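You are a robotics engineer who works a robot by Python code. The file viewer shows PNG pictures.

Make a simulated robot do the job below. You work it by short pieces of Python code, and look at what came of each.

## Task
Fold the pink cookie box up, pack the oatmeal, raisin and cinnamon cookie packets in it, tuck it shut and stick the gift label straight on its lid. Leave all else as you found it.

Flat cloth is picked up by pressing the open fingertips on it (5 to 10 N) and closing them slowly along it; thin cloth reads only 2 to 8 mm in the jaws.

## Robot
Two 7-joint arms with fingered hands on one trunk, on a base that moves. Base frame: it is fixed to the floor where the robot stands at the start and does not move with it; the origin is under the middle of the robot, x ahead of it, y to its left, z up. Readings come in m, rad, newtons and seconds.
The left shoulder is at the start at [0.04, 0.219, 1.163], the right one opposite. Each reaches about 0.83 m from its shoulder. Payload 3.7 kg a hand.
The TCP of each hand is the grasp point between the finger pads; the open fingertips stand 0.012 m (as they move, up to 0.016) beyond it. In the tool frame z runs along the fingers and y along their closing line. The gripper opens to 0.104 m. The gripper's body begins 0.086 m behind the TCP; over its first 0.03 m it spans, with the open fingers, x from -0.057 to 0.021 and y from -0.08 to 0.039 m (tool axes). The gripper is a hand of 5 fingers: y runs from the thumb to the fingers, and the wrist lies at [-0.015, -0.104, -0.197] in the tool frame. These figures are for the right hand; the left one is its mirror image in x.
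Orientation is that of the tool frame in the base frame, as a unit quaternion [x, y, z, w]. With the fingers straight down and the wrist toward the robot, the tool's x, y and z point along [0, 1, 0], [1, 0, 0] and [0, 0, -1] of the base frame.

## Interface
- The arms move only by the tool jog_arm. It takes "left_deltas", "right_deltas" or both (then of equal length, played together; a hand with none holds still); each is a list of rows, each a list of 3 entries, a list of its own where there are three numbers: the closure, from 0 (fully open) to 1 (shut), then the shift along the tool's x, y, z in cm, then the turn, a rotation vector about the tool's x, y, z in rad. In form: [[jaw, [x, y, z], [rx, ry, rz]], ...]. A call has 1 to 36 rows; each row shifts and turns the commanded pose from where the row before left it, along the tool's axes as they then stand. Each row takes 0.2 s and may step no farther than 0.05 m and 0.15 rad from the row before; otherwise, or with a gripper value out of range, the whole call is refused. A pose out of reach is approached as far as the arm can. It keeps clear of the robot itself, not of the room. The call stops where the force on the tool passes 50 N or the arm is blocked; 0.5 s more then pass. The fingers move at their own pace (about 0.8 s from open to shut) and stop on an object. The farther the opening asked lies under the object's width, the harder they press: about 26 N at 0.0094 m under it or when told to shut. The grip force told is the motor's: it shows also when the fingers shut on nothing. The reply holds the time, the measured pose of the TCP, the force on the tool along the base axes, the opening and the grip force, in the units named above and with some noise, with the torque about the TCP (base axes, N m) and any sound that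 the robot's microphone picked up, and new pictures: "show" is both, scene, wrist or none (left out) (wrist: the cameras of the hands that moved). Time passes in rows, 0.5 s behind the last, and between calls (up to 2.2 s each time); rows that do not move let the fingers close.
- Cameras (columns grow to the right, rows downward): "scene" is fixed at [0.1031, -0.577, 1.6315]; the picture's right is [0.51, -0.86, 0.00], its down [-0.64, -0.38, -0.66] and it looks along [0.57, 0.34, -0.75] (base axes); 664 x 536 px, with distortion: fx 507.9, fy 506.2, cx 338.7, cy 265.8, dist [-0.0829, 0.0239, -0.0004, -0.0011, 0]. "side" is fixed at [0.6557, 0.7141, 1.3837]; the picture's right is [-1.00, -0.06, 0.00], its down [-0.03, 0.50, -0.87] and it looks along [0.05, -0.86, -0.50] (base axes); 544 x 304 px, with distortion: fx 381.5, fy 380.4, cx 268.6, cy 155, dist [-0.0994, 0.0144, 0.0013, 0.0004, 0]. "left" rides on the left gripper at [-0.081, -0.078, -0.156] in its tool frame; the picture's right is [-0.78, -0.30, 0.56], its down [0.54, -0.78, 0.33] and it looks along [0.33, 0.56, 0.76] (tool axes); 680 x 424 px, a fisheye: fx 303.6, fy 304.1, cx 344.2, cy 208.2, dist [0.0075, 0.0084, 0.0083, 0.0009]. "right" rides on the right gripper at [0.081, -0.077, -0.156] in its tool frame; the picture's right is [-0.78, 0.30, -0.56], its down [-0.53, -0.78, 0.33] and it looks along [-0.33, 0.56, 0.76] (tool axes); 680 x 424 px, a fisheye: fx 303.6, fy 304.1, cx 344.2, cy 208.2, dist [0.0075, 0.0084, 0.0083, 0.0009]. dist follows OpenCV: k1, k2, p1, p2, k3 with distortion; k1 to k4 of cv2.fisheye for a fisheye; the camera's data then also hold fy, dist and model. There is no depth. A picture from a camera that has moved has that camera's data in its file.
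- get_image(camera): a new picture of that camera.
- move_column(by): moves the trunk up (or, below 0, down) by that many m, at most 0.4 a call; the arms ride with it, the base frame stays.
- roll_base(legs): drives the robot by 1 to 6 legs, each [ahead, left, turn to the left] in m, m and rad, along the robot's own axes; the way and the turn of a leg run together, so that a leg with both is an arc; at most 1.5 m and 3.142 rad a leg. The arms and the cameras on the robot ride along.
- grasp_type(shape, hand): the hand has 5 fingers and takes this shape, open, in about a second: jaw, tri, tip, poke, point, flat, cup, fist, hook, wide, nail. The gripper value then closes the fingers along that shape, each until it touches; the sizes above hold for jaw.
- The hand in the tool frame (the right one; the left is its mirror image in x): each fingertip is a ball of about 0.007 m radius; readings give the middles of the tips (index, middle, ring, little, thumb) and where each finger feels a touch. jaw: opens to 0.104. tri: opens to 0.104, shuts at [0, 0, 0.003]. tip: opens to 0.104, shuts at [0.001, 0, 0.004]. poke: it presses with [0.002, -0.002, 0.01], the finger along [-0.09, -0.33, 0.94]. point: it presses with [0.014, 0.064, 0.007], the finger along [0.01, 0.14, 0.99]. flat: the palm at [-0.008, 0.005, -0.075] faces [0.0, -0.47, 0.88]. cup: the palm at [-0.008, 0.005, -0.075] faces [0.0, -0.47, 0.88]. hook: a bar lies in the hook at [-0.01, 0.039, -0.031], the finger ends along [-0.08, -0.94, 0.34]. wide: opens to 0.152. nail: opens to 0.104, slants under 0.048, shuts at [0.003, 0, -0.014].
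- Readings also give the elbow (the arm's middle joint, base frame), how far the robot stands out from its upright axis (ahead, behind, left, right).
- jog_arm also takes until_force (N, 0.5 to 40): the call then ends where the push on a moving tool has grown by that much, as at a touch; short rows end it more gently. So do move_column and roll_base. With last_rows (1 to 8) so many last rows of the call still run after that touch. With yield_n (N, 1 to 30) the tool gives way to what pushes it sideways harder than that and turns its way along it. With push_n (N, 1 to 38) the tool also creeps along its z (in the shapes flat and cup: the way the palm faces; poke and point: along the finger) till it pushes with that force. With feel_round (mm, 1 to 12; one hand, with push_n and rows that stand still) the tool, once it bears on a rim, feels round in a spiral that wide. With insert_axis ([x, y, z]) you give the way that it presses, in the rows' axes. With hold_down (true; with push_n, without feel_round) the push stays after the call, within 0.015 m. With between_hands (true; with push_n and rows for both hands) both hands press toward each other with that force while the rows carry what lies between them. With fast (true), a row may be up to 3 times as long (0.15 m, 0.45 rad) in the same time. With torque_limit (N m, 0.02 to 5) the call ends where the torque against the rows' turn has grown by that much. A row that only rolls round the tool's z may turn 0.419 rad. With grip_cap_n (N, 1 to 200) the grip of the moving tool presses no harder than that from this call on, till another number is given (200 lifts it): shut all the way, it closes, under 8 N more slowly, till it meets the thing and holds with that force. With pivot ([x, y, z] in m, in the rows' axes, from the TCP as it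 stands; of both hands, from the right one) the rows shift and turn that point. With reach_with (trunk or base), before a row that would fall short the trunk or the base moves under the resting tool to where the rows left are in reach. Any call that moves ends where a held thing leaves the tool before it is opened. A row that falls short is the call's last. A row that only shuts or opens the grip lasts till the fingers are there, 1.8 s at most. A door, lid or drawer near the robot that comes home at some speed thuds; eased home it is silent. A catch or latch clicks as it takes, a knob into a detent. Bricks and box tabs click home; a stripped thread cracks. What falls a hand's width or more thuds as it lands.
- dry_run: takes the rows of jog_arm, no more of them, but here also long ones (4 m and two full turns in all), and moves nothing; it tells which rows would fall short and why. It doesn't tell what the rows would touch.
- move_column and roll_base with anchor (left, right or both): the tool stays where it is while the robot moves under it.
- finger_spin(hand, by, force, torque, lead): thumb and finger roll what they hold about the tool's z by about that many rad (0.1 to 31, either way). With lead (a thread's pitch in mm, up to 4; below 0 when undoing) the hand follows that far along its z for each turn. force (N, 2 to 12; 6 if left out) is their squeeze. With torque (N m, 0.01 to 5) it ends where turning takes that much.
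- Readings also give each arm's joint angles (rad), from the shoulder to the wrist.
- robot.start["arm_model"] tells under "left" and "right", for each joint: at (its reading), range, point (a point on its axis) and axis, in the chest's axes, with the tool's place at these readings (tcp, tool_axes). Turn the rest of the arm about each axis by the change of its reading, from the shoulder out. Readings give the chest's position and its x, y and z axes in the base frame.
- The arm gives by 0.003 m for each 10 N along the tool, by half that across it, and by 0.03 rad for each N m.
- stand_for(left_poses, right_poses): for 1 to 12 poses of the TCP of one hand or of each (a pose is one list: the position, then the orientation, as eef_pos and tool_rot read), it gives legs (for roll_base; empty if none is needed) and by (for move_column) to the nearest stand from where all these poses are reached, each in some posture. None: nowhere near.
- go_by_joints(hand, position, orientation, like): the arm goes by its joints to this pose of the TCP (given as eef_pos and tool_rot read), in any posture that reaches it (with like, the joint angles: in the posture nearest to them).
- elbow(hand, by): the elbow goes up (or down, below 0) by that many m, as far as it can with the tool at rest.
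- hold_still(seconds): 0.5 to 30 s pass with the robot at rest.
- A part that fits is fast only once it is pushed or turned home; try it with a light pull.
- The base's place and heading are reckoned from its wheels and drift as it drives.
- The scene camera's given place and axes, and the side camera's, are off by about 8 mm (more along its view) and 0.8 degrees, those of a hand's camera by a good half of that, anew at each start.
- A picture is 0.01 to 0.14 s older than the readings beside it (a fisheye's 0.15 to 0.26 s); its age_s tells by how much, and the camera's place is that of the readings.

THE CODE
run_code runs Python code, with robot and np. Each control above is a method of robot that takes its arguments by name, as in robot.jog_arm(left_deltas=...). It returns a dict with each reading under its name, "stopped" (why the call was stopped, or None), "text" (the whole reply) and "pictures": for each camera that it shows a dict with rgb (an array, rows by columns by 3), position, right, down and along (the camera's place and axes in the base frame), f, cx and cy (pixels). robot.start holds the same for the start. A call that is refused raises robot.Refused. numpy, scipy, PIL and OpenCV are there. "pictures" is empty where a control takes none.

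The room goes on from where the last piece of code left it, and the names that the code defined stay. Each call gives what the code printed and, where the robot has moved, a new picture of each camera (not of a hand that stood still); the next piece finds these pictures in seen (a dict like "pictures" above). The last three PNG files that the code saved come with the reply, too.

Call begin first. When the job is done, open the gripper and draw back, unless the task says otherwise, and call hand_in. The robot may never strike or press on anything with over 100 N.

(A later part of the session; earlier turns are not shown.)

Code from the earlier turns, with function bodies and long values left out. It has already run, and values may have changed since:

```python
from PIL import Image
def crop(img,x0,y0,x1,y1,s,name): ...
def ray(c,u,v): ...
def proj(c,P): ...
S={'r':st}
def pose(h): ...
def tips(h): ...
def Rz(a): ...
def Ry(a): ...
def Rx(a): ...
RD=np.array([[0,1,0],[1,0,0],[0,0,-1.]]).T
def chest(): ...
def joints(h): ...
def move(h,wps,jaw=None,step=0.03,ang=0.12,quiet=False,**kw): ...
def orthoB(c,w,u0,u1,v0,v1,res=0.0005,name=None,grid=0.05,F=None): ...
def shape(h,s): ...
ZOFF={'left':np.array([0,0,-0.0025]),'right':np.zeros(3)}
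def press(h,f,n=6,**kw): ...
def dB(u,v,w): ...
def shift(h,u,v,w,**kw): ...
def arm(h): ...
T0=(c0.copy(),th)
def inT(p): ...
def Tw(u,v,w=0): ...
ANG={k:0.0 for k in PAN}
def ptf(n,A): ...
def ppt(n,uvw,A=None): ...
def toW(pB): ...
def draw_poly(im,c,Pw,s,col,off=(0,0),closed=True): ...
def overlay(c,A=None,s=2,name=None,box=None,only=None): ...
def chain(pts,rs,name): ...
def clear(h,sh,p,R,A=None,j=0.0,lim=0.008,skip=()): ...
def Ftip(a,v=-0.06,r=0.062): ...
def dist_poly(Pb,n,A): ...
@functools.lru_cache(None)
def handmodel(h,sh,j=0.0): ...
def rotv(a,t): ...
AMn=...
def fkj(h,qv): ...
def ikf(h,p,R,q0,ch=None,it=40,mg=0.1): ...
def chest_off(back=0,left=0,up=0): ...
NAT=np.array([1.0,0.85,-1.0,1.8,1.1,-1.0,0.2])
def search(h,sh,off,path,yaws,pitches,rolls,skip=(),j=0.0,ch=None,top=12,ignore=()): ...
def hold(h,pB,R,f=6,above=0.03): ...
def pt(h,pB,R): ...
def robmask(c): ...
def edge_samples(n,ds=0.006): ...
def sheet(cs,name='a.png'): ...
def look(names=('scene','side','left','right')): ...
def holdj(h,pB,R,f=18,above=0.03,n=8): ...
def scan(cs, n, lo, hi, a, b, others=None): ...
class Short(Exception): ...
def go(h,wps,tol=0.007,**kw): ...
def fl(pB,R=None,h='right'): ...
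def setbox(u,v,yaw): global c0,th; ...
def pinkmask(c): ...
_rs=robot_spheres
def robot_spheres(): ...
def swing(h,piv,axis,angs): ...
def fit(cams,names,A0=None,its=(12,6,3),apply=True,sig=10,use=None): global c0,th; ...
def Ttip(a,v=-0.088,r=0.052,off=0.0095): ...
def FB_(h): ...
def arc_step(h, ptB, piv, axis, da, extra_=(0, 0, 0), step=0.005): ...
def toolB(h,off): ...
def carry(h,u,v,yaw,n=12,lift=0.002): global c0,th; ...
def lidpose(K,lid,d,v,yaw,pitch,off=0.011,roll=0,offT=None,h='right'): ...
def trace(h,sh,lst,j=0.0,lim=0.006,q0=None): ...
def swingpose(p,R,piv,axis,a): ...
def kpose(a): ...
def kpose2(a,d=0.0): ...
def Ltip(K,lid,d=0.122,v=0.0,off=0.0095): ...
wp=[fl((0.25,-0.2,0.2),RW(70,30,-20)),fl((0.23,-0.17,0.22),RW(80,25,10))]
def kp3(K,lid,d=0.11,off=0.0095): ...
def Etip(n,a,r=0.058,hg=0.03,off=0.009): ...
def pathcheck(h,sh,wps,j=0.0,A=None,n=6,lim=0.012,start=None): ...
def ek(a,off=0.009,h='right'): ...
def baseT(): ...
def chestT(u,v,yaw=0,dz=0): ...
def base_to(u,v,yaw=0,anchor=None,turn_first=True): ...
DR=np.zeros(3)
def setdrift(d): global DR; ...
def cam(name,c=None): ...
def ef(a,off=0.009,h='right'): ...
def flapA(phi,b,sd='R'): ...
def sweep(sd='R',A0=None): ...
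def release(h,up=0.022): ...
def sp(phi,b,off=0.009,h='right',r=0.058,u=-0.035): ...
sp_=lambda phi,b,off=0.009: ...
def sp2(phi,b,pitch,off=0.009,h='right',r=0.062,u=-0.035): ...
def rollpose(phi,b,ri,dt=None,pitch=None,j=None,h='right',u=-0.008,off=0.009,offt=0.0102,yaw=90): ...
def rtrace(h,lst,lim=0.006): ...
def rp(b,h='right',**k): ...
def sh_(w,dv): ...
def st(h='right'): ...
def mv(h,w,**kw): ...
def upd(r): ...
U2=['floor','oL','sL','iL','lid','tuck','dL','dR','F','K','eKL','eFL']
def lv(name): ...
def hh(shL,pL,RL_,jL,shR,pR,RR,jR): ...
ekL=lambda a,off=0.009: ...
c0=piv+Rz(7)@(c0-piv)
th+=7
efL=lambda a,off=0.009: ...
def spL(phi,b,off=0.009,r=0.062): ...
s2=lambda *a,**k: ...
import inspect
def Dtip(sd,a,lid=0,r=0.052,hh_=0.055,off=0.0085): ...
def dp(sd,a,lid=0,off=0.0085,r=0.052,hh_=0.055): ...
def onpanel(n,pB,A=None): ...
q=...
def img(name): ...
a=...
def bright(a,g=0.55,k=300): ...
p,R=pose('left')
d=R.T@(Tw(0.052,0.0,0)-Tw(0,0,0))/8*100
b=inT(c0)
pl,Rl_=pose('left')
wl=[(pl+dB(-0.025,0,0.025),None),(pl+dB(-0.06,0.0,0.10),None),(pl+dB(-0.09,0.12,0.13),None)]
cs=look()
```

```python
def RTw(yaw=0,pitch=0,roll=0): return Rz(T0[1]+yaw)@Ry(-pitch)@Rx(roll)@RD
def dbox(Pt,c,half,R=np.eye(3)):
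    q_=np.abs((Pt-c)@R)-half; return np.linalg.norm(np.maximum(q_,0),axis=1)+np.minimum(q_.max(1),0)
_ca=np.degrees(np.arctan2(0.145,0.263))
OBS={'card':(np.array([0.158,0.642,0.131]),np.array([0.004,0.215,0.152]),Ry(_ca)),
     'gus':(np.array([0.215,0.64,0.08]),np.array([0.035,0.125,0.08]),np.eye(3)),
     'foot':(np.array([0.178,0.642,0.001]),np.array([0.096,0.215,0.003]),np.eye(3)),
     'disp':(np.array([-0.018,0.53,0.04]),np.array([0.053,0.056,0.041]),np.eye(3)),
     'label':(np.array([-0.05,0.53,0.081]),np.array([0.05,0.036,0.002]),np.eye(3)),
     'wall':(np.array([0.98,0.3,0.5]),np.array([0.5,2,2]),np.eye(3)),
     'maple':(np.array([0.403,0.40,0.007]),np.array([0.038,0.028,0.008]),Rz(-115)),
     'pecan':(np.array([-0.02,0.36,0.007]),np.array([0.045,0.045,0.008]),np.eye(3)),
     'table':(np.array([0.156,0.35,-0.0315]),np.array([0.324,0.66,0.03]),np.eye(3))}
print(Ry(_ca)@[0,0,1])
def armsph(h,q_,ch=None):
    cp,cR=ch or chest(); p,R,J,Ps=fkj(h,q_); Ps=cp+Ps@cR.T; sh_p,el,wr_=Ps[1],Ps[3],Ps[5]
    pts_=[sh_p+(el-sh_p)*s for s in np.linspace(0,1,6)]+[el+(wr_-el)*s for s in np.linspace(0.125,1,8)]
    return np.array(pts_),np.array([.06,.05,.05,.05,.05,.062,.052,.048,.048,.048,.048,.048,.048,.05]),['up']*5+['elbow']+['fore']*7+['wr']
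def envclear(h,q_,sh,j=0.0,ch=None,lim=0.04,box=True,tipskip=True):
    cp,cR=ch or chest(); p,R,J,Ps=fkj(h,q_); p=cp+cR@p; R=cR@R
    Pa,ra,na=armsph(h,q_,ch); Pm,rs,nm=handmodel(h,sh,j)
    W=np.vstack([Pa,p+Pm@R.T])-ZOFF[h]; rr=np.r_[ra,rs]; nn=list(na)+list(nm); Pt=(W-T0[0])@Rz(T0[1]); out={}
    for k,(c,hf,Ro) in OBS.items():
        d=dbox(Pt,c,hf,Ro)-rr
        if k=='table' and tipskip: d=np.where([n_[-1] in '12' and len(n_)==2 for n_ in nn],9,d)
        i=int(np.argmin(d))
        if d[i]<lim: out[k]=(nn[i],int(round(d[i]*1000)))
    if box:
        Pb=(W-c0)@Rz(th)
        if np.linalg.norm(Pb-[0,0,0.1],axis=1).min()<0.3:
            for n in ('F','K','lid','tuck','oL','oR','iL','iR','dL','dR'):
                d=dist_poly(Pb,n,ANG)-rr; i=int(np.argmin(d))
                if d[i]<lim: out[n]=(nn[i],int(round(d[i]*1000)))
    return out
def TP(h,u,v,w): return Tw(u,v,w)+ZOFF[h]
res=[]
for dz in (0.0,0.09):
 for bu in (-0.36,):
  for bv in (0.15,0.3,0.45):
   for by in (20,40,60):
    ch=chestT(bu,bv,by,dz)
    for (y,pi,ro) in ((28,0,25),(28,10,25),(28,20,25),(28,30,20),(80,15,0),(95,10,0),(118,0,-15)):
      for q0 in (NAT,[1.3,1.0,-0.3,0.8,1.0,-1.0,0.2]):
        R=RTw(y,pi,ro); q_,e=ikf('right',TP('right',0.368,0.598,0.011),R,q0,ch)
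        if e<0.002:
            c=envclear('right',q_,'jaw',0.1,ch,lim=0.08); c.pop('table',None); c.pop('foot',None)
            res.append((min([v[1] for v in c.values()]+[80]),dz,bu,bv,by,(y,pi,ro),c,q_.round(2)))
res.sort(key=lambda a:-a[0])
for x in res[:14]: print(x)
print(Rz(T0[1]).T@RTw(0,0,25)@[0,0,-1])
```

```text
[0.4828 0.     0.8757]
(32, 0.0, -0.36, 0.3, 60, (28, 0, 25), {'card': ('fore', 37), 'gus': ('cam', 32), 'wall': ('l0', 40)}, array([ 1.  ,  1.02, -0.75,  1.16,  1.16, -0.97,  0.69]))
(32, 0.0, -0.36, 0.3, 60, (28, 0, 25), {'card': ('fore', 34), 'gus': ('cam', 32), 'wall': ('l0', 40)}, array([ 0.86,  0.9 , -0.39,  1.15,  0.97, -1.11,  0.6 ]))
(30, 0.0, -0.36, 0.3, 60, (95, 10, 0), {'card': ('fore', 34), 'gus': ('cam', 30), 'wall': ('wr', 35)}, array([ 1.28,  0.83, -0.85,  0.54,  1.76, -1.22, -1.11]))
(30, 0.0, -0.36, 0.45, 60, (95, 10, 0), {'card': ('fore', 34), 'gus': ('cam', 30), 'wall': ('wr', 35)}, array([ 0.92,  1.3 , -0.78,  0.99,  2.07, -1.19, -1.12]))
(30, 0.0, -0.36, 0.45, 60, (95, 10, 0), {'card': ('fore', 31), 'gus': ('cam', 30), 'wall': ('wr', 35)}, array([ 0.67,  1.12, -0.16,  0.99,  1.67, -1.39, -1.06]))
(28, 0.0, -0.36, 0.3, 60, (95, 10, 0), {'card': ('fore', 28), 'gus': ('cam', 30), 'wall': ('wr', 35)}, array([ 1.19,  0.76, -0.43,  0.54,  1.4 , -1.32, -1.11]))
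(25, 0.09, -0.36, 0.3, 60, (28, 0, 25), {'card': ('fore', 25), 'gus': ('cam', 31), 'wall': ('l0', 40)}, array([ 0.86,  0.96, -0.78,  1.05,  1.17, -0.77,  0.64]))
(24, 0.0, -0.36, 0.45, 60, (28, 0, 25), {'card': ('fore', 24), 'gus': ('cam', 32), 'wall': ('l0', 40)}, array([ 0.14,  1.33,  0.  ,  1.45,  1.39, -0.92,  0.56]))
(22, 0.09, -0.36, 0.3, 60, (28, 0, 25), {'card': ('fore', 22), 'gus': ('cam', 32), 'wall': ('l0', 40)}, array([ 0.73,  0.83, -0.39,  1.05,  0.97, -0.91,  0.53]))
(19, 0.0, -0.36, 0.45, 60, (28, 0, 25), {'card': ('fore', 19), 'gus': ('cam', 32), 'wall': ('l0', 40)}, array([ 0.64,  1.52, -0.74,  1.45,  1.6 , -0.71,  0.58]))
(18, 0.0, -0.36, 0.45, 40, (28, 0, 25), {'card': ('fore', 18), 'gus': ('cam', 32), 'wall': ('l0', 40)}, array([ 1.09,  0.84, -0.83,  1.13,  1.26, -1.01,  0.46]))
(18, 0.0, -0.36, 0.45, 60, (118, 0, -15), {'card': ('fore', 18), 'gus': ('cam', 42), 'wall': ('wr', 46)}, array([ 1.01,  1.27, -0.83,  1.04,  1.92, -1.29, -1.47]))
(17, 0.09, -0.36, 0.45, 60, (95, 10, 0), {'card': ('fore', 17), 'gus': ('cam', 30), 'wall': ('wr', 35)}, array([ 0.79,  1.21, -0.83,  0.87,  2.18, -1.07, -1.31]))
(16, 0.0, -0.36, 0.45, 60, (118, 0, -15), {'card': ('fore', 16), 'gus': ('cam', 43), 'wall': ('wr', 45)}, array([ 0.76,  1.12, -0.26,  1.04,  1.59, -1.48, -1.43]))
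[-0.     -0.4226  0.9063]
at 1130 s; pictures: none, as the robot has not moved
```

```python
cp,cR=chest()
for nm_,px in dict(botrear=(512.5,122.5),toprear=(533.75,45),topfront=(472.5,37.5),botfront=(465,117),hip=(484,124),hipbot=(480,138),knee=(540,205),basefront=(367,262)).items():
    o_,d_=ray(cs[1],*px); oc=cR.T@(o_-cp); dc=cR.T@d_
    print(nm_,[ (oc+dc*(y-oc[1])/dc[1]).round(3).tolist() for y in (0.08,0.12,0.15)])
o_,d_=ray(cs[1],457.5,22.5); oc=cR.T@(o_-cp); dc=cR.T@d_
print([ (oc+dc*(y-oc[1])/dc[1]).round(3).tolist() for y in (-0.08,-0.12,-0.15)])
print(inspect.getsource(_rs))
from scipy.spatial.transform import Rotation as Rot
R=RTw(28,0,25); print(robot.stand_for(right_poses=[TP('right',0.368,0.598,0.011).tolist()+list(q(R))]))
```

```text
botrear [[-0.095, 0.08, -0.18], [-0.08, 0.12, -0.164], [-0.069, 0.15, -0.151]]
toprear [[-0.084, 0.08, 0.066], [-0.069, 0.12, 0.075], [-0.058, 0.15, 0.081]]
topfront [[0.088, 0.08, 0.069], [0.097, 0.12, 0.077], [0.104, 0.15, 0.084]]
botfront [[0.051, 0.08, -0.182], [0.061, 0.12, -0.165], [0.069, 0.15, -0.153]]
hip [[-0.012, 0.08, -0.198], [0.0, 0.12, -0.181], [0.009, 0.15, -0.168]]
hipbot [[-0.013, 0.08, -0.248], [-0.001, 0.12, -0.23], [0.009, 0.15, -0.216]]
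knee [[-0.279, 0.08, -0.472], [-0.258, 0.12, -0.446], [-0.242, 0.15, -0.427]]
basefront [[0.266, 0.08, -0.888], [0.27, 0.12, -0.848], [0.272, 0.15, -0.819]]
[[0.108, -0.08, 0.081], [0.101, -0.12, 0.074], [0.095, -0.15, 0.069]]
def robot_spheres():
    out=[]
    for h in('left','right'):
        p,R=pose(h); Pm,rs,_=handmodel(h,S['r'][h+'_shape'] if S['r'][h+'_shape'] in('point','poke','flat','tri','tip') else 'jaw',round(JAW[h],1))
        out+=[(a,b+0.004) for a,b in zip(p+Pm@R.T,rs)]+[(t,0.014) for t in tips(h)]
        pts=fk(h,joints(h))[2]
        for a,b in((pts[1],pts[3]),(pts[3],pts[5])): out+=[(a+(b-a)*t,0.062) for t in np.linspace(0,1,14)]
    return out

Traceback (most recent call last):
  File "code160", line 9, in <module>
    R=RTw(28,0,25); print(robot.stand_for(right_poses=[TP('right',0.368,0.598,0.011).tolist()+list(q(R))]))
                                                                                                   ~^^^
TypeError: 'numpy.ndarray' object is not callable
at 1130 s; pictures: none, as the robot has not moved
```

```python
def q(R): return [float(a) for a in Rot.from_matrix(R).as_quat()]
base_to(-0.76,-0.115,1.9)
r=upd(robot.move_column(by=0.04))
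def CP(x,y,z): cp,cR=chest(); return cp+cR@np.array([x,y,z])
def RC(yaw=0,pitch=0,roll=0): return Rz(np.degrees(S['r']['robot x, y, heading'][2])+yaw)@Ry(-pitch)@Rx(roll)@RD
shape('right','jaw')
go('right',[(CP(0.42,-0.20,-0.06),RC(0,15,0))],tol=0.012); arm('right')
go('left',[(CP(0.33,0.26,-0.10),RC(-10,0,0))],tol=0.012); arm('left')
for bp in ((-0.42,0.3,25),(-0.40,0.35,35),(-0.40,0.3,35),(-0.45,0.3,30)):
    ch=chestT(*bp)
    for pi in (0,10,20):
        qq,e=ikf('right',TP('right',0.31,0.222,0.011),RTw(47,pi,0),joints('right'),ch)
        print(bp,pi,round(e,4),qq.round(2),envclear('right',qq,'jaw',0.0,ch,lim=0.08),envclear('left',joints('left'),'jaw',0.5,ch,lim=0.08))
```

```text
base [-0.753 -0.113  1.503] None
right q [ 1.299  0.944 -0.764  2.433  0.976 -1.826  1.141] elbowB [-0.447 -0.469  0.228] wristB [-0.412 -0.216  0.373]
  !! left hand out of reach, approached as far as the arm can: row 5 (row 5: joint 4 at its end (1 is at the shoulder); short by 0.008 m and 0.017 rad)
   > left hand out of reach, approached as far as the arm can: row 5 (row 5: joint 4 at its end (1 is at the shoulder); short by 0.008 m and 0.017 rad)
   > left joints allow a turn about the tool's z of: [3.84, 0.0]
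left p [ 0.24   -0.2509  1.0101] F [0.2, 0.3, 0.5] M [0.02, 0.0, 0.0] gap 0.0471 gf 0.0 stop None
left q [ 0.939  1.309 -0.394  2.508  1.421 -1.621  0.867] elbowB [-0.549  0.524  0.228] wristB [-0.438  0.288  0.362]
Traceback (most recent call last):
  File "code161", line 8, in <module>
    go('left',[(CP(0.33,0.26,-0.10),RC(-10,0,0))],tol=0.012); arm('left')
    ~~^^^^^^^^^^^^^^^^^^^^^^^^^^^^^^^^^^^^^^^^^^^^^^^^^^^^^^
  File "code34", line 11, in go
    extra(r);rep(h);arm(h); raise Short('%s off by %.4f m %.3f rad'%(h,e,ea))
                            ^^^^^^^^^^^^^^^^^^^^^^^^^^^^^^^^^^^^^^^^^^^^^^^^^
Short: left off by 0.0092 m 0.018 rad
at 1138 s; pictures: scene, right, left, side
```

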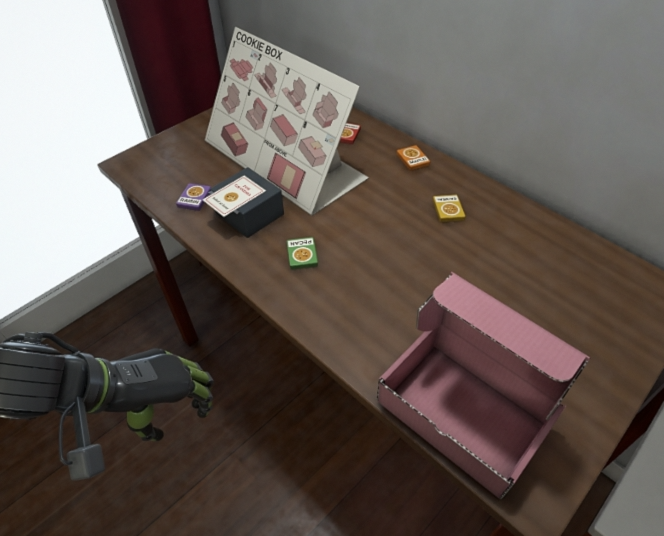

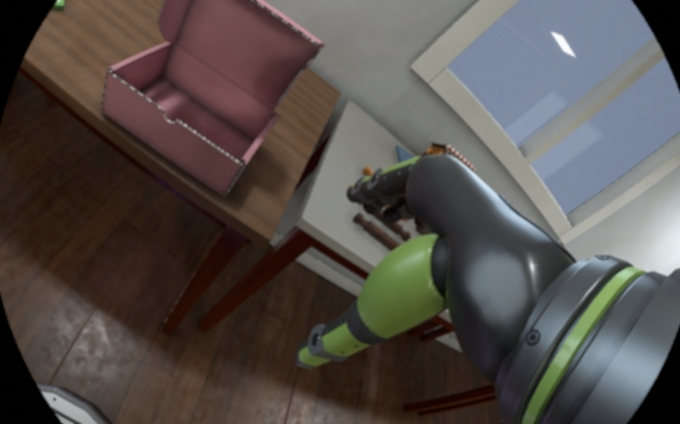

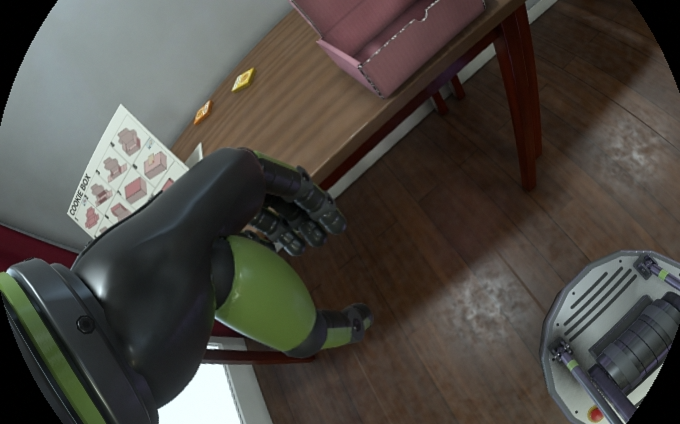

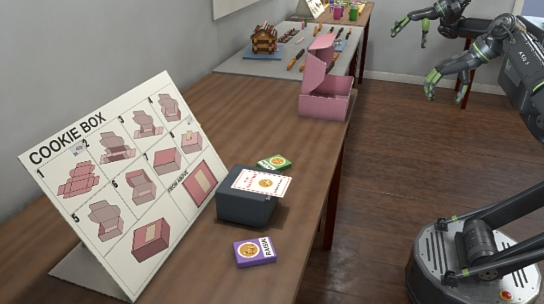

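```python
go('left',[(CP(0.36,0.28,-0.09),RC(-5,0,0))],tol=0.015); arm('left')
for bp in ((-0.42,0.3,25),(-0.40,0.35,35),(-0.40,0.3,35),(-0.45,0.3,35),(-0.42,0.3,45)):
    ch=chestT(*bp)
    for pi in (0,10):
        qq,e=ikf('right',TP('right',0.31,0.222,0.011),RTw(47,pi,0),joints('right'),ch)
        print(bp,pi,round(e,4),qq.round(2),envclear('right',qq,'jaw',0.0,ch,lim=0.1),envclear('left',joints('left'),'jaw',0.5,ch,lim=0.1))
```

```text
left q [ 0.977  1.29  -0.415  2.409  1.368 -1.684  0.855] elbowB [-0.543  0.524  0.227] wristB [-0.417  0.303  0.373]
(-0.42, 0.3, 25) 0 0.0001 [ 1.12  0.82 -0.9   1.05  1.34 -1.08 -0.32] {'wall': ('l1', 99), 'maple': ('i1', 96), 'table': ('i0', 40), 'F': ('up', 96), 'K': ('elbow', 40), 'lid': ('elbow', -61), 'tuck': ('elbow', -17), 'oL': ('elbow', 43), 'iL': ('elbow', 41), 'dL': ('up', -46)} {}
(-0.42, 0.3, 25) 10 0.0002 [ 1.02  0.93 -0.9   1.19  1.44 -0.86 -0.33] {'maple': ('i2', 98), 'table': ('t0', 43), 'F': ('up', 87), 'K': ('elbow', 37), 'lid': ('elbow', -44), 'tuck': ('elbow', -9), 'oL': ('elbow', 50), 'iL': ('elbow', 46), 'dL': ('up', -25)} {}
(-0.4, 0.35, 35) 0 0.0003 [ 0.8   1.29 -0.76  1.35  1.54 -0.96 -0.29] {'wall': ('l1', 100), 'maple': ('i1', 97), 'table': ('m0', 40), 'K': ('elbow', 67), 'lid': ('elbow', -52), 'tuck': ('elbow', -40), 'oL': ('elbow', 73), 'iL': ('elbow', 70), 'dL': ('up', -32)} {}
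(-0.4, 0.35, 35) 10 0.0002 [ 0.67  1.4  -0.78  1.44  1.73 -0.66 -0.37] {'maple': ('i2', 98), 'table': ('t0', 43), 'K': ('elbow', 86), 'lid': ('elbow', -56), 'tuck': ('elbow', -60), 'oL': ('fore', 96), 'iL': ('elbow', 93), 'dL': ('up', -14)} {}
(-0.4, 0.3, 35) 0 0.0 [ 0.88  1.19 -0.8   1.37  1.41 -1.   -0.16] {'wall': ('l1', 99), 'maple': ('i1', 96), 'table': ('i0', 40), 'K': ('elbow', 54), 'lid': ('elbow', -39), 'tuck': ('up', -30), 'oL': ('elbow', 71), 'iL': ('elbow', 68), 'dL': ('up', -30)} {}
(-0.4, 0.3, 35) 10 0.0003 [ 0.76  1.3  -0.81  1.47  1.51 -0.71 -0.18] {'maple': ('i2', 98), 'table': ('t0', 43), 'K': ('elbow', 65), 'lid': ('elbow', -57), 'tuck': ('elbow', -41), 'oL': ('fore', 93), 'iL': ('fore', 90), 'dL': ('up', -4), 'dR': ('elbow', 74)} {}
(-0.45, 0.3, 35) 0 0.0 [ 1.02  1.03 -0.8   1.05  1.41 -1.06 -0.37] {'wall': ('l1', 99), 'maple': ('i1', 96), 'table': ('i0', 40), 'K': ('elbow', 48), 'lid': ('elbow', -61), 'tuck': ('elbow', -24), 'oL': ('elbow', 48), 'iL': ('elbow', 46), 'dL': ('elbow', -55)} {}
(-0.45, 0.3, 35) 10 0.0 [ 0.89  1.14 -0.81  1.18  1.56 -0.81 -0.39] {'maple': ('i2', 97), 'table': ('t0', 43), 'F': ('up', 96), 'K': ('elbow', 53), 'lid': ('elbow', -42), 'tuck': ('elbow', -23), 'oL': ('elbow', 58), 'iL': ('elbow', 55), 'dL': ('up', -29)} {}
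(-0.42, 0.3, 45) 0 0.0001 [ 0.66  1.48 -0.77  1.39  1.65 -0.82 -0.22] {'wall': ('l1', 99), 'maple': ('i1', 96), 'table': ('i0', 40), 'lid': ('elbow', -31), 'tuck': ('up', -33), 'dL': ('up', -14)} {}
(-0.42, 0.3, 45) 10 0.0001 [ 0.5   1.6  -0.8   1.48  1.88 -0.48 -0.33] {'maple': ('i2', 97), 'table': ('t0', 43), 'lid': ('elbow', -16), 'tuck': ('elbow', -16), 'dL': ('up', 14), 'dR': ('elbow', 100)} {}
at 1140 s; pictures: scene, left, side
```

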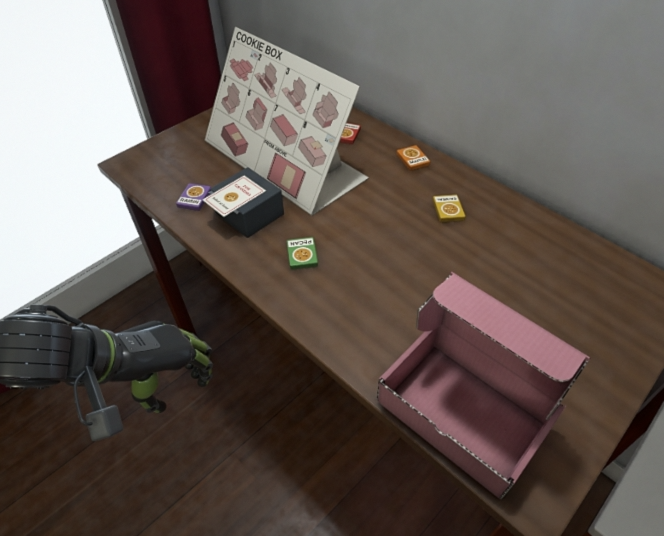

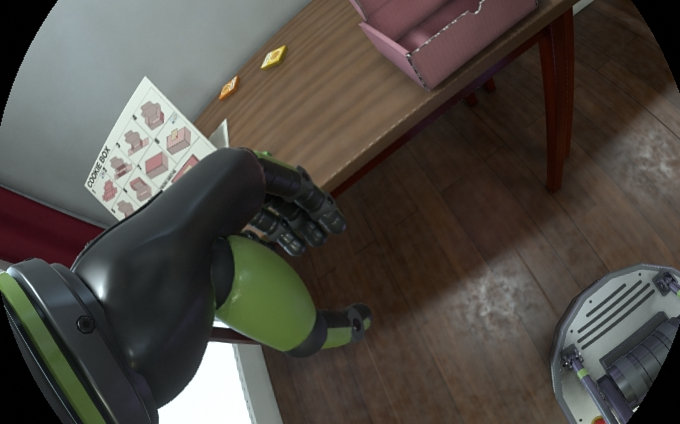

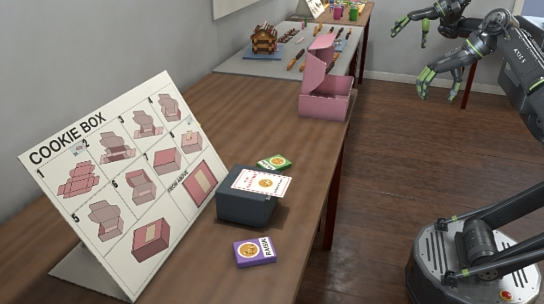

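```python
def ikpath(h,q0,poses,ch,sh='jaw',j=0.0,lim=0.08,n=4):
    # follow poses (T-frame world) from q0, report worst clearances
    cp,cR=ch; p,R,_,_=fkj(h,q0); p=cp+cR@p; R=cR@R; qq=np.array(q0); out=[]
    for p1,R1 in poses:
        worst={};em=0
        for s in np.linspace(0,1,n+1)[1:]:
            RR=R@Rot.from_rotvec(s*Rot.from_matrix(R.T@R1).as_rotvec()).as_matrix()
            qq,e=ikf(h,p+(p1-p)*s,RR,qq,ch); em=max(em,e)
            for a,b in envclear(h,qq,sh,j,ch,lim).items():
                if a not in worst or b[1]<worst[a][1]: worst[a]=b
        out.append((round(em,4),qq.round(2),worst)); p,R=p1,R1
    return out
for bp in ((-0.42,0.03,-15),(-0.44,0.03,0),(-0.42,0.05,-25),(-0.47,0.0,-10)):
    ch=chestT(*bp)
    for y,pi in ((47,0),(47,10),(-43,0),(-43,10)):
        R=RTw(y,pi,0)
        o=ikpath('left',joints('left'),[(TP('left',0.25,0.22,0.12),R),(TP('left',0.31,0.222,0.011),R)],ch)
        print(bp,y,pi,o[0][0],o[0][2],o[1])
    print('   right',envclear('right',joints('right'),'jaw',0,ch,0.1))
```

```text
(-0.42, 0.03, -15) 47 0 0.0001 {'disp': ('elbow', 67), 'label': ('elbow', 67)} (0.0001, array([ 1.27,  0.54, -1.11,  0.94,  0.54, -1.53,  1.39]), {'table': ('m0', 40)})
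(-0.42, 0.03, -15) 47 10 0.0002 {'disp': ('elbow', 63), 'label': ('elbow', 67)} (0.0001, array([ 1.25,  0.56, -1.21,  1.06,  0.42, -1.55,  1.52]), {'table': ('t0', 43)})
(-0.42, 0.03, -15) -43 0 0.0003 {'label': ('elbow', 57), 'disp': ('elbow', 54)} (0.0003, array([ 1.13,  0.65, -0.65,  0.79,  1.22, -1.19, -0.61]), {'card': ('fore', 67), 'disp': ('elbow', 74), 'table': ('i0', 40)})
(-0.42, 0.03, -15) -43 10 0.0 {'disp': ('elbow', 48), 'label': ('elbow', 46), 'card': ('wr', 76)} (0.0002, array([ 0.99,  0.73, -0.57,  0.95,  1.33, -1.05, -0.63]), {'card': ('fore', 46), 'disp': ('elbow', 45), 'label': ('elbow', 56), 'pecan': ('elbow', 71), 'table': ('t0', 43)})
   right {'lid': ('i1', 73), 'tuck': ('t0', 69), 'dR': ('t2', 68)}
(-0.44, 0.03, 0) 47 0 0.0001 {'label': ('elbow', 77)} (0.0202, array([ 1.43, -0.08, -1.03,  0.13,  0.42, -1.13,  1.17]), {'table': ('m0', 42)})
(-0.44, 0.03, 0) 47 10 0.0002 {'label': ('elbow', 73)} (0.0094, array([ 1.4 , -0.12, -1.07,  0.13,  0.25, -1.11,  1.29]), {'table': ('t0', 44)})
(-0.44, 0.03, 0) -43 0 0.0002 {'label': ('elbow', 76)} (0.0282, array([ 1.42,  0.13, -0.73,  0.13,  1.24, -0.99, -0.93]), {'card': ('wr', 76), 'table': ('i0', 44)})
(-0.44, 0.03, 0) -43 10 0.0003 {'disp': ('elbow', 75), 'label': ('elbow', 64), 'card': ('wr', 77)} (0.0153, array([ 1.38,  0.16, -0.63,  0.13,  1.35, -0.94, -1.08]), {'card': ('wr', 52), 'table': ('t0', 43)})
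   right {'lid': ('l2', 29), 'tuck': ('t1', -11), 'dR': ('t2', 21)}
(-0.42, 0.05, -25) 47 0 0.0003 {'disp': ('elbow', 71), 'label': ('elbow', 77)} (0.0001, array([ 1.26,  0.84, -1.23,  1.18,  0.69, -1.58,  1.55]), {'table': ('m0', 39)})
(-0.42, 0.05, -25) 47 10 0.0001 {'disp': ('elbow', 70), 'label': ('elbow', 77)} (0.0001, array([ 1.32,  0.84, -1.42,  1.27,  0.61, -1.59,  1.71]), {'table': ('t0', 43)})
(-0.42, 0.05, -25) -43 0 0.0 {'disp': ('elbow', 61), 'label': ('elbow', 66)} (0.0001, array([ 0.92,  0.92, -0.55,  1.07,  1.27, -1.18, -0.45]), {'card': ('fore', 54), 'disp': ('elbow', 53), 'label': ('elbow', 64), 'table': ('i0', 40)})
(-0.42, 0.05, -25) -43 10 0.0 {'disp': ('elbow', 55), 'label': ('elbow', 57), 'card': ('wr', 76)} (0.0001, array([ 0.76,  1.  , -0.48,  1.19,  1.4 , -0.98, -0.48]), {'card': ('fore', 36), 'disp': ('elbow', 32), 'label': ('elbow', 42), 'table': ('t0', 43), 'pecan': ('elbow', 73)})
   right {}
(-0.47, 0.0, -10) 47 0 0.0002 {} (0.0116, array([ 1.43,  0.15, -0.93,  0.13,  0.37, -1.13,  1.1 ]), {'table': ('m0', 41)})
(-0.47, 0.0, -10) 47 10 0.0002 {} (0.0003, array([ 1.37,  0.15, -0.97,  0.25,  0.21, -1.16,  1.25]), {'table': ('t0', 43)})
(-0.47, 0.0, -10) -43 0 0.0001 {} (0.026, array([ 1.41,  0.36, -0.66,  0.13,  1.23, -1.03, -0.99]), {'card': ('wr', 76), 'table': ('i0', 43)})
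(-0.47, 0.0, -10) -43 10 0.0002 {'card': ('wr', 77)} (0.0142, array([ 1.37,  0.39, -0.56,  0.13,  1.36, -0.99, -1.13]), {'card': ('wr', 52), 'table': ('t0', 44)})
   right {'lid': ('i2', 71), 'tuck': ('i1', 70), 'dR': ('i2', 69)}
at 1140 s; pictures: none, as the robot has not moved
```

```python
go('right',[(CP(0.32,-0.38,-0.14),RC(-15,5,0))],tol=0.015); arm('right')
base_to(-0.72,0.04,-22)
base_to(-0.43,0.04,-22)
shape('left','jaw')
R=RTw(47,3,0); wp=[(TP('left',0.16,0.2,0.16),RTw(15,3,0)),(TP('left',0.295,0.207,0.09),R)]
for o in ikpath('left',joints('left'),wp+[(TP('left',0.31,0.222,0.011),R)],chest()): print(o)
go('left',wp,tol=0.012); arm('left')
cs=look()
a=orthoB(cs[2],0.014,0.2,0.42,0.11,0.33,0.0003,None,0.02,F=Tw); b=orthoB(cs[0],0.014,0.2,0.42,0.11,0.33,0.0003,None,0.02,F=Tw)
Image.fromarray(np.hstack([a,b])).save('b.png')
```

```text
!! right hand out of reach, approached as far as the arm can: row 3 (row 3: joint 4 at its end (1 is at the shoulder); short by 0.01 m and 0.017 rad)
   > right hand out of reach, approached as far as the arm can: row 3 (row 3: joint 4 at its end (1 is at the shoulder); short by 0.01 m and 0.017 rad)
   > right joints allow a turn about the tool's z of: [0.0, -4.189]
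right p [ 0.181  -0.7645  1.0278] F [0.2, -1.0, -0.2] M [0.0, -0.01, 0.05] gap 0.1039 gf 0.1 stop None
right q [ 1.14   1.241 -0.649  2.508  1.089 -1.691  1.136] elbowB [-0.533 -0.513  0.234] wristB [-0.435 -0.265  0.356]
Traceback (most recent call last):
  File "code164", line 1, in <module>
    go('right',[(CP(0.32,-0.38,-0.14),RC(-15,5,0))],tol=0.015); arm('right')
    ~~^^^^^^^^^^^^^^^^^^^^^^^^^^^^^^^^^^^^^^^^^^^^^^^^^^^^^^^^
  File "code34", line 11, in go
    extra(r);rep(h);arm(h); raise Short('%s off by %.4f m %.3f rad'%(h,e,ea))
                            ^^^^^^^^^^^^^^^^^^^^^^^^^^^^^^^^^^^^^^^^^^^^^^^^^
Short: right off by 0.1466 m 0.204 rad
at 1142 s; pictures: scene, right, side
```

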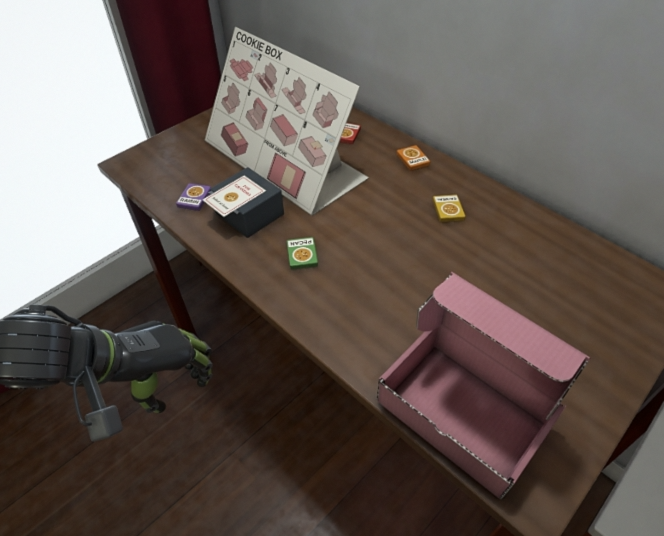

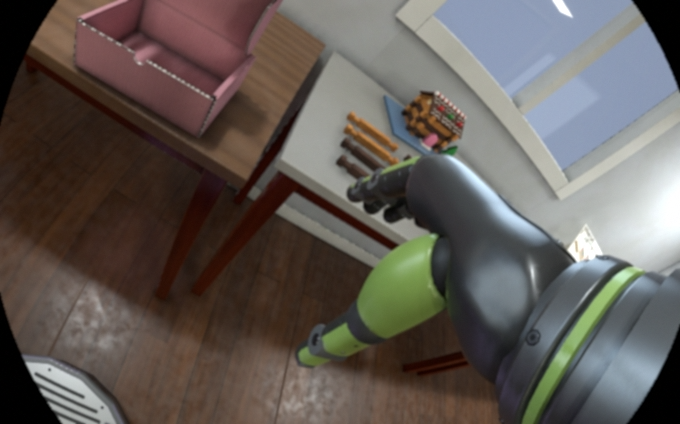

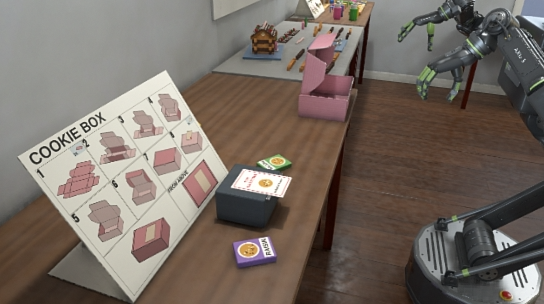

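```python
go('right',[(CP(0.42,-0.30,-0.10),RC(-10,5,0)),(CP(0.37,-0.43,-0.12),RC(-15,0,0))],tol=0.015); arm('right')
base_to(-0.72,0.04,-22)
print(envclear('right',joints('right'),'jaw',0,chestT(-0.43,0.04,-22),0.15))
base_to(-0.43,0.04,-22)
shape('left','jaw')
R=RTw(47,3,0); wp=[(TP('left',0.16,0.2,0.16),RTw(15,3,0)),(TP('left',0.295,0.207,0.09),R)]
for o in ikpath('left',joints('left'),wp+[(TP('left',0.31,0.222,0.011),R)],chest()): print(o)
go('left',wp,tol=0.012); arm('left')
cs=look()
a=orthoB(cs[2],0.014,0.2,0.42,0.11,0.33,0.0003,None,0.02,F=Tw); b=orthoB(cs[0],0.014,0.2,0.42,0.11,0.33,0.0003,None,0.02,F=Tw)
Image.fromarray(np.hstack([a,b])).save('b.png')
```

```text
right q [ 0.929  1.822 -0.744  2.215  1.363 -1.164  0.803] elbowB [-0.688 -0.528  0.317] wristB [-0.417 -0.417  0.342]
base [ -0.725   0.032 -21.988] None
{}
base [ -0.426   0.036 -22.618] None
(0.0001, array([ 1.07,  1.06, -0.65,  1.99,  0.79, -1.91,  1.14]), {'disp': ('elbow', 73), 'label': ('elbow', 79)})
(0.0002, array([ 1.21,  0.7 , -0.84,  1.23,  0.4 , -1.82,  1.34]), {'disp': ('elbow', 79)})
(0.0, array([ 1.09,  0.69, -0.86,  1.12,  0.37, -1.63,  1.38]), {'table': ('m0', 42)})
left q [ 1.19   0.7   -0.813  1.239  0.384 -1.833  1.325] elbowB [0.081 0.402 0.185] wristB [0.293 0.222 0.278]
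at 1156 s; pictures: scene, right, left, side, b.png
```

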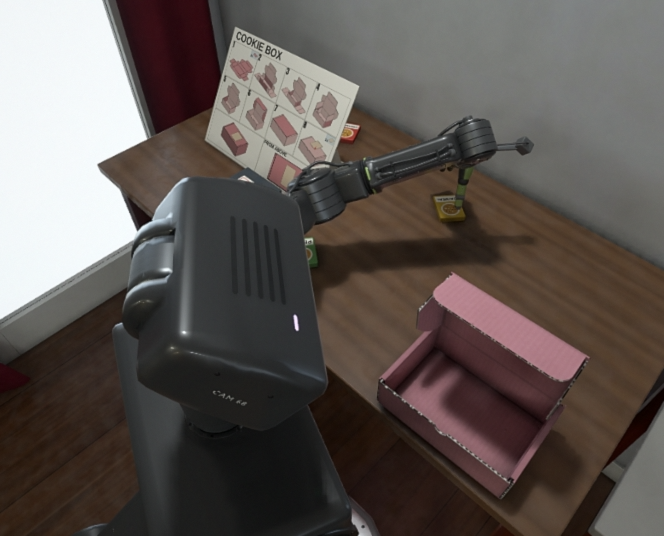

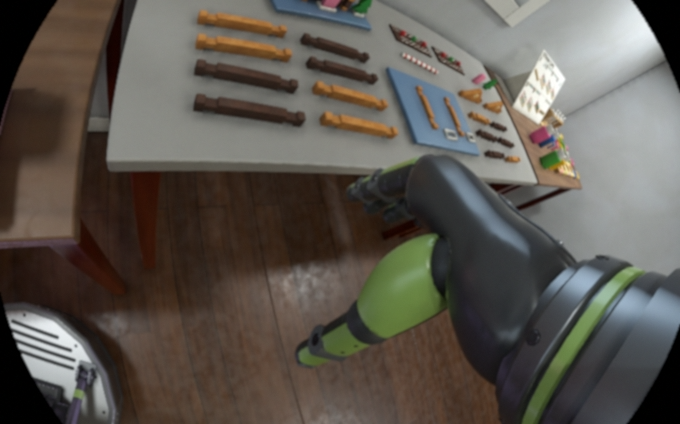

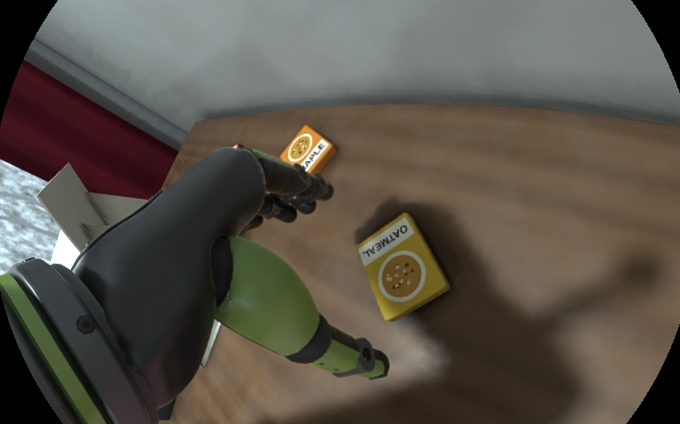

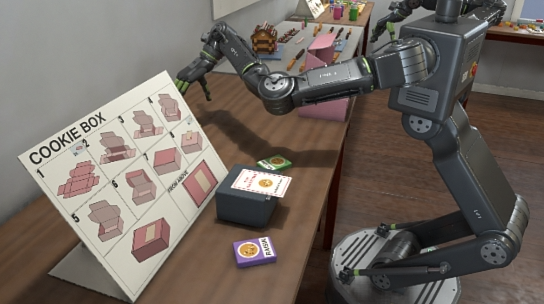

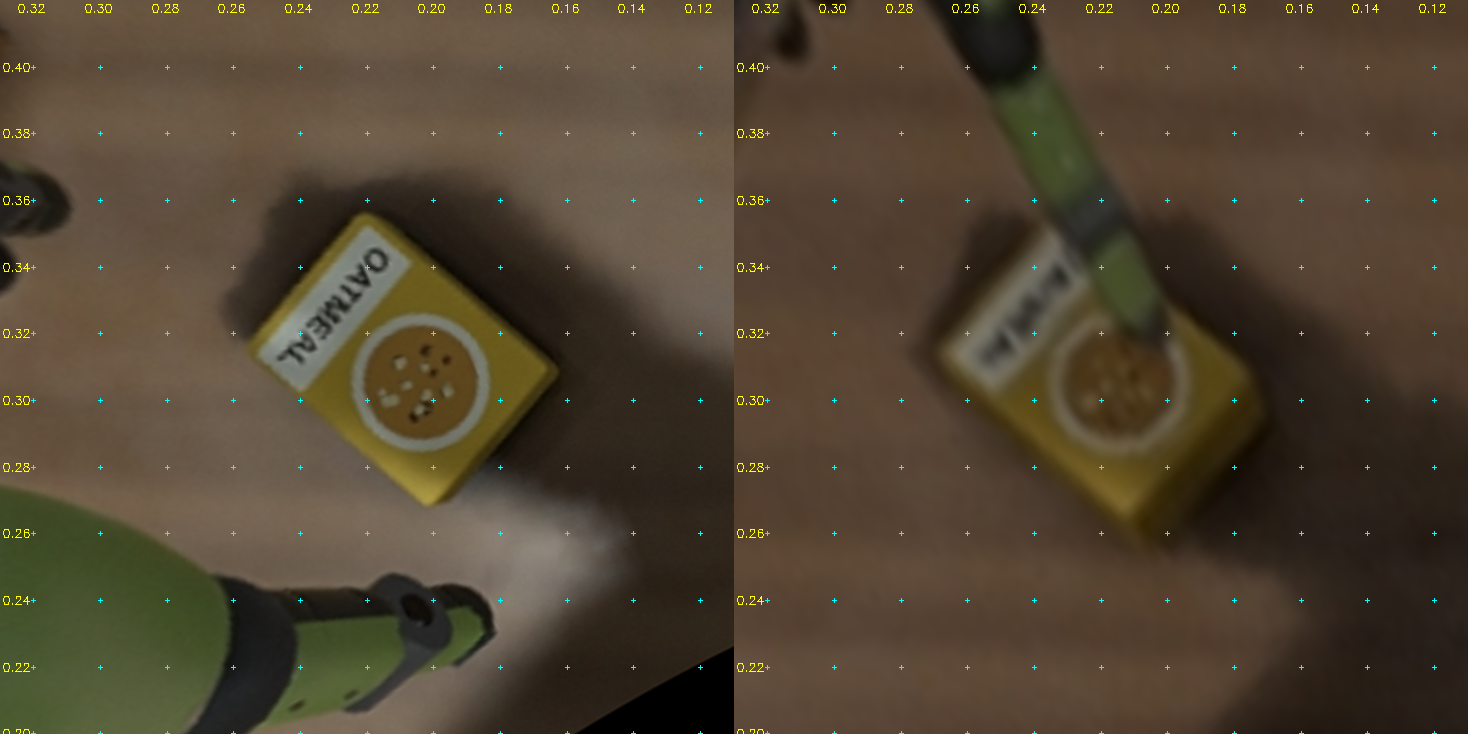

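```python
R=RTw(85,8,0); wp=[(TP('left',0.33,0.27,0.09),R)]
for o in ikpath('left',joints('left'),wp,chest()): print(o)
go('left',wp,tol=0.012); arm('left')
c=look(('left',))[0]
orthoB(c,0.014,0.22,0.5,0.3,1.05,0.0005,'b.png',0.05,F=Tw)
uv=proj(c,Tw(0.368,0.598,0.014))[0].astype(int); crop(c['rgb'],uv[0]-90,uv[1]-70,uv[0]+90,uv[1]+50,7,'c.png')
```

```text
(0.0026, array([ 1.53,  0.31, -0.9 ,  0.13,  0.13, -1.67,  1.61]), {'wall': ('cam', 54)})
left q [ 1.531  0.326 -0.916  0.164  0.145 -1.689  1.609] elbowB [0.098 0.277 0.266] wristB [0.386 0.225 0.272]
at 1160 s; pictures: scene, left, side, b.png, c.png
```

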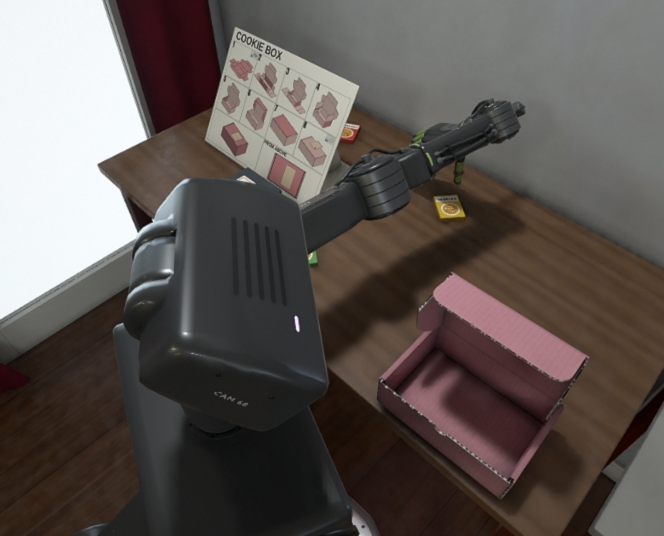

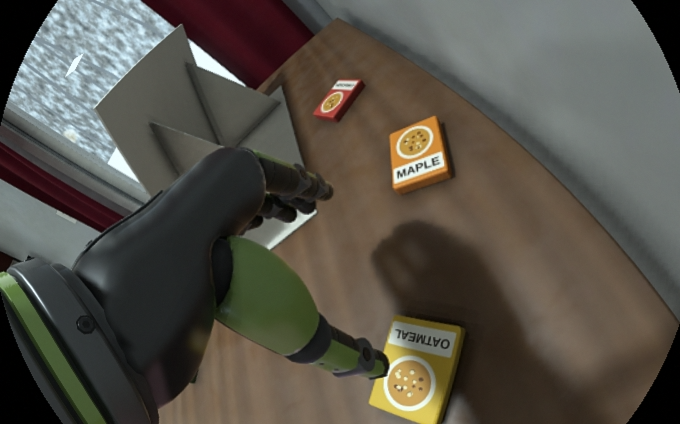

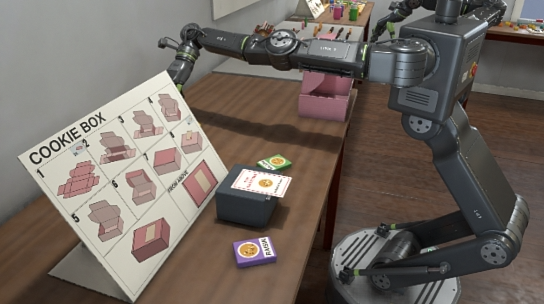

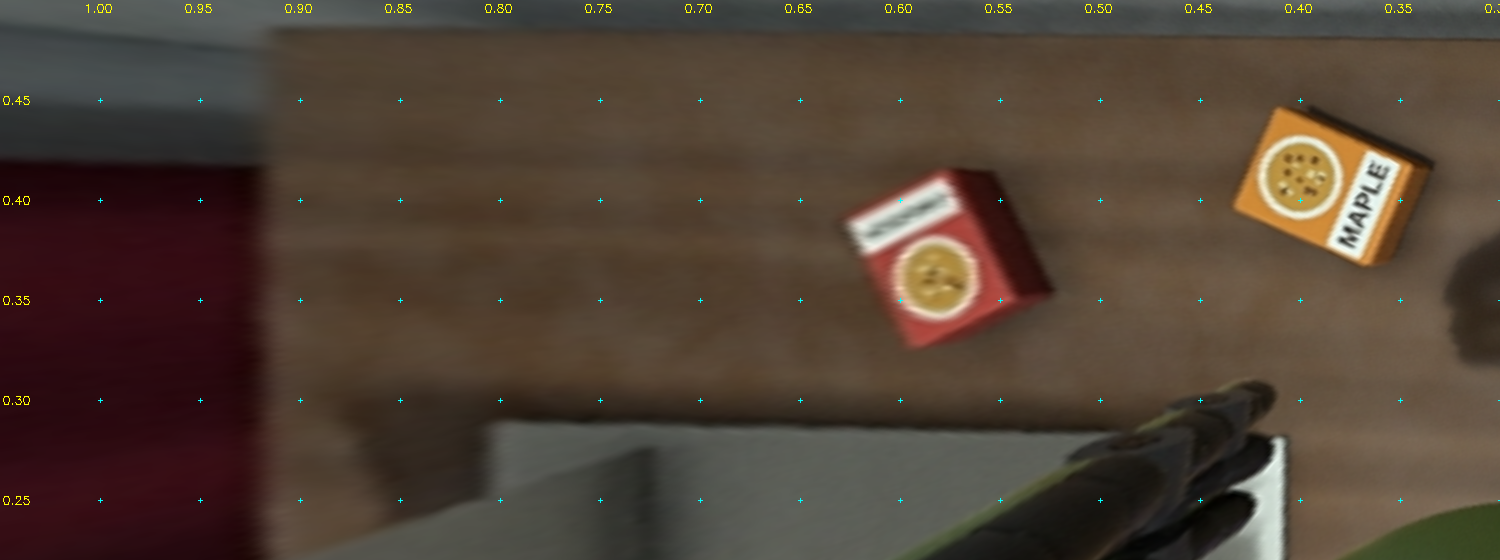

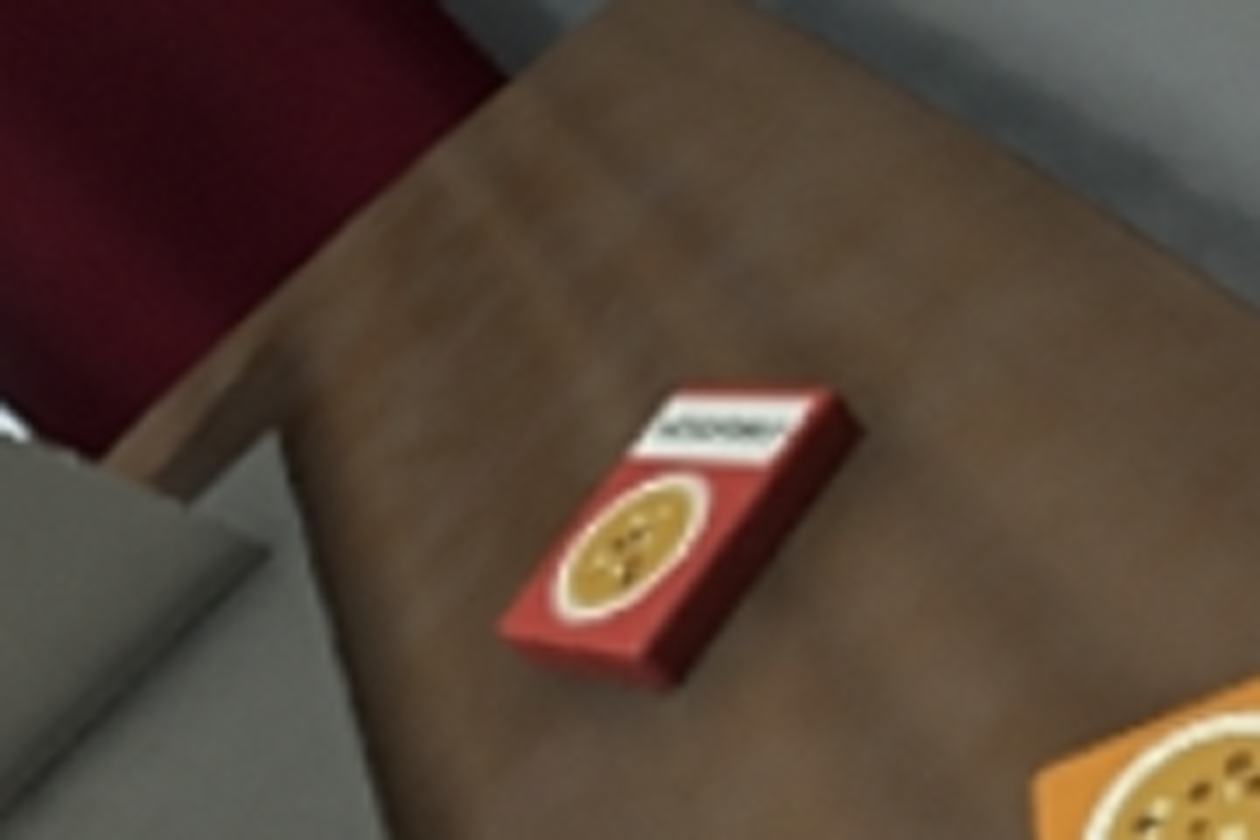

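```python
def settle(h,p,R,n=2,tol=0.0015):
    for k in range(n):
        if np.linalg.norm(pose(h)[0]-p)<tol: break
        move(h,[(p,R)],quiet=True,step=0.01)
    return (pose(h)[0]-p).round(4)
def stT(h):
    F=FB_(h); r=S['r']; p,R=pose(h)
    print('F',F.round(2),'gap',r[h+'_finger_gap'],'gf',r[h+'_gripper_force'],'tcpT',inT(p-ZOFF[h]).round(4),'touch',[None if t is None else inT(p+R@np.array(t)-ZOFF[h]).round(3).tolist() for t in (r.get(h+'_touch') or [])]); return F
R=RTw(50,0,0); pg=TP('left',0.3123,0.210,0.011)+R@[-0.005,0,0]
go('left',[(TP('left',0.30,0.21,0.08),R),(pg+[0,0,0.025],R)],tol=0.012); print(settle('left',pg+[0,0,0.025],R))
c=look(('left',))[0]; orthoB(c,0.014,0.24,0.39,0.13,0.29,0.0002,'b.png',0.02,F=Tw)
print([inT(t-ZOFF['left']).round(3) for t in tips('left')])
```

```text
[ 0.0002 -0.001   0.0009]
[array([0.36 , 0.247, 0.033]), array([0.346, 0.257, 0.033]), array([0.334, 0.269, 0.035]), array([0.32 , 0.277, 0.056]), array([0.278, 0.16 , 0.036])]
at 1166 s; pictures: scene, left, side, b.png
```

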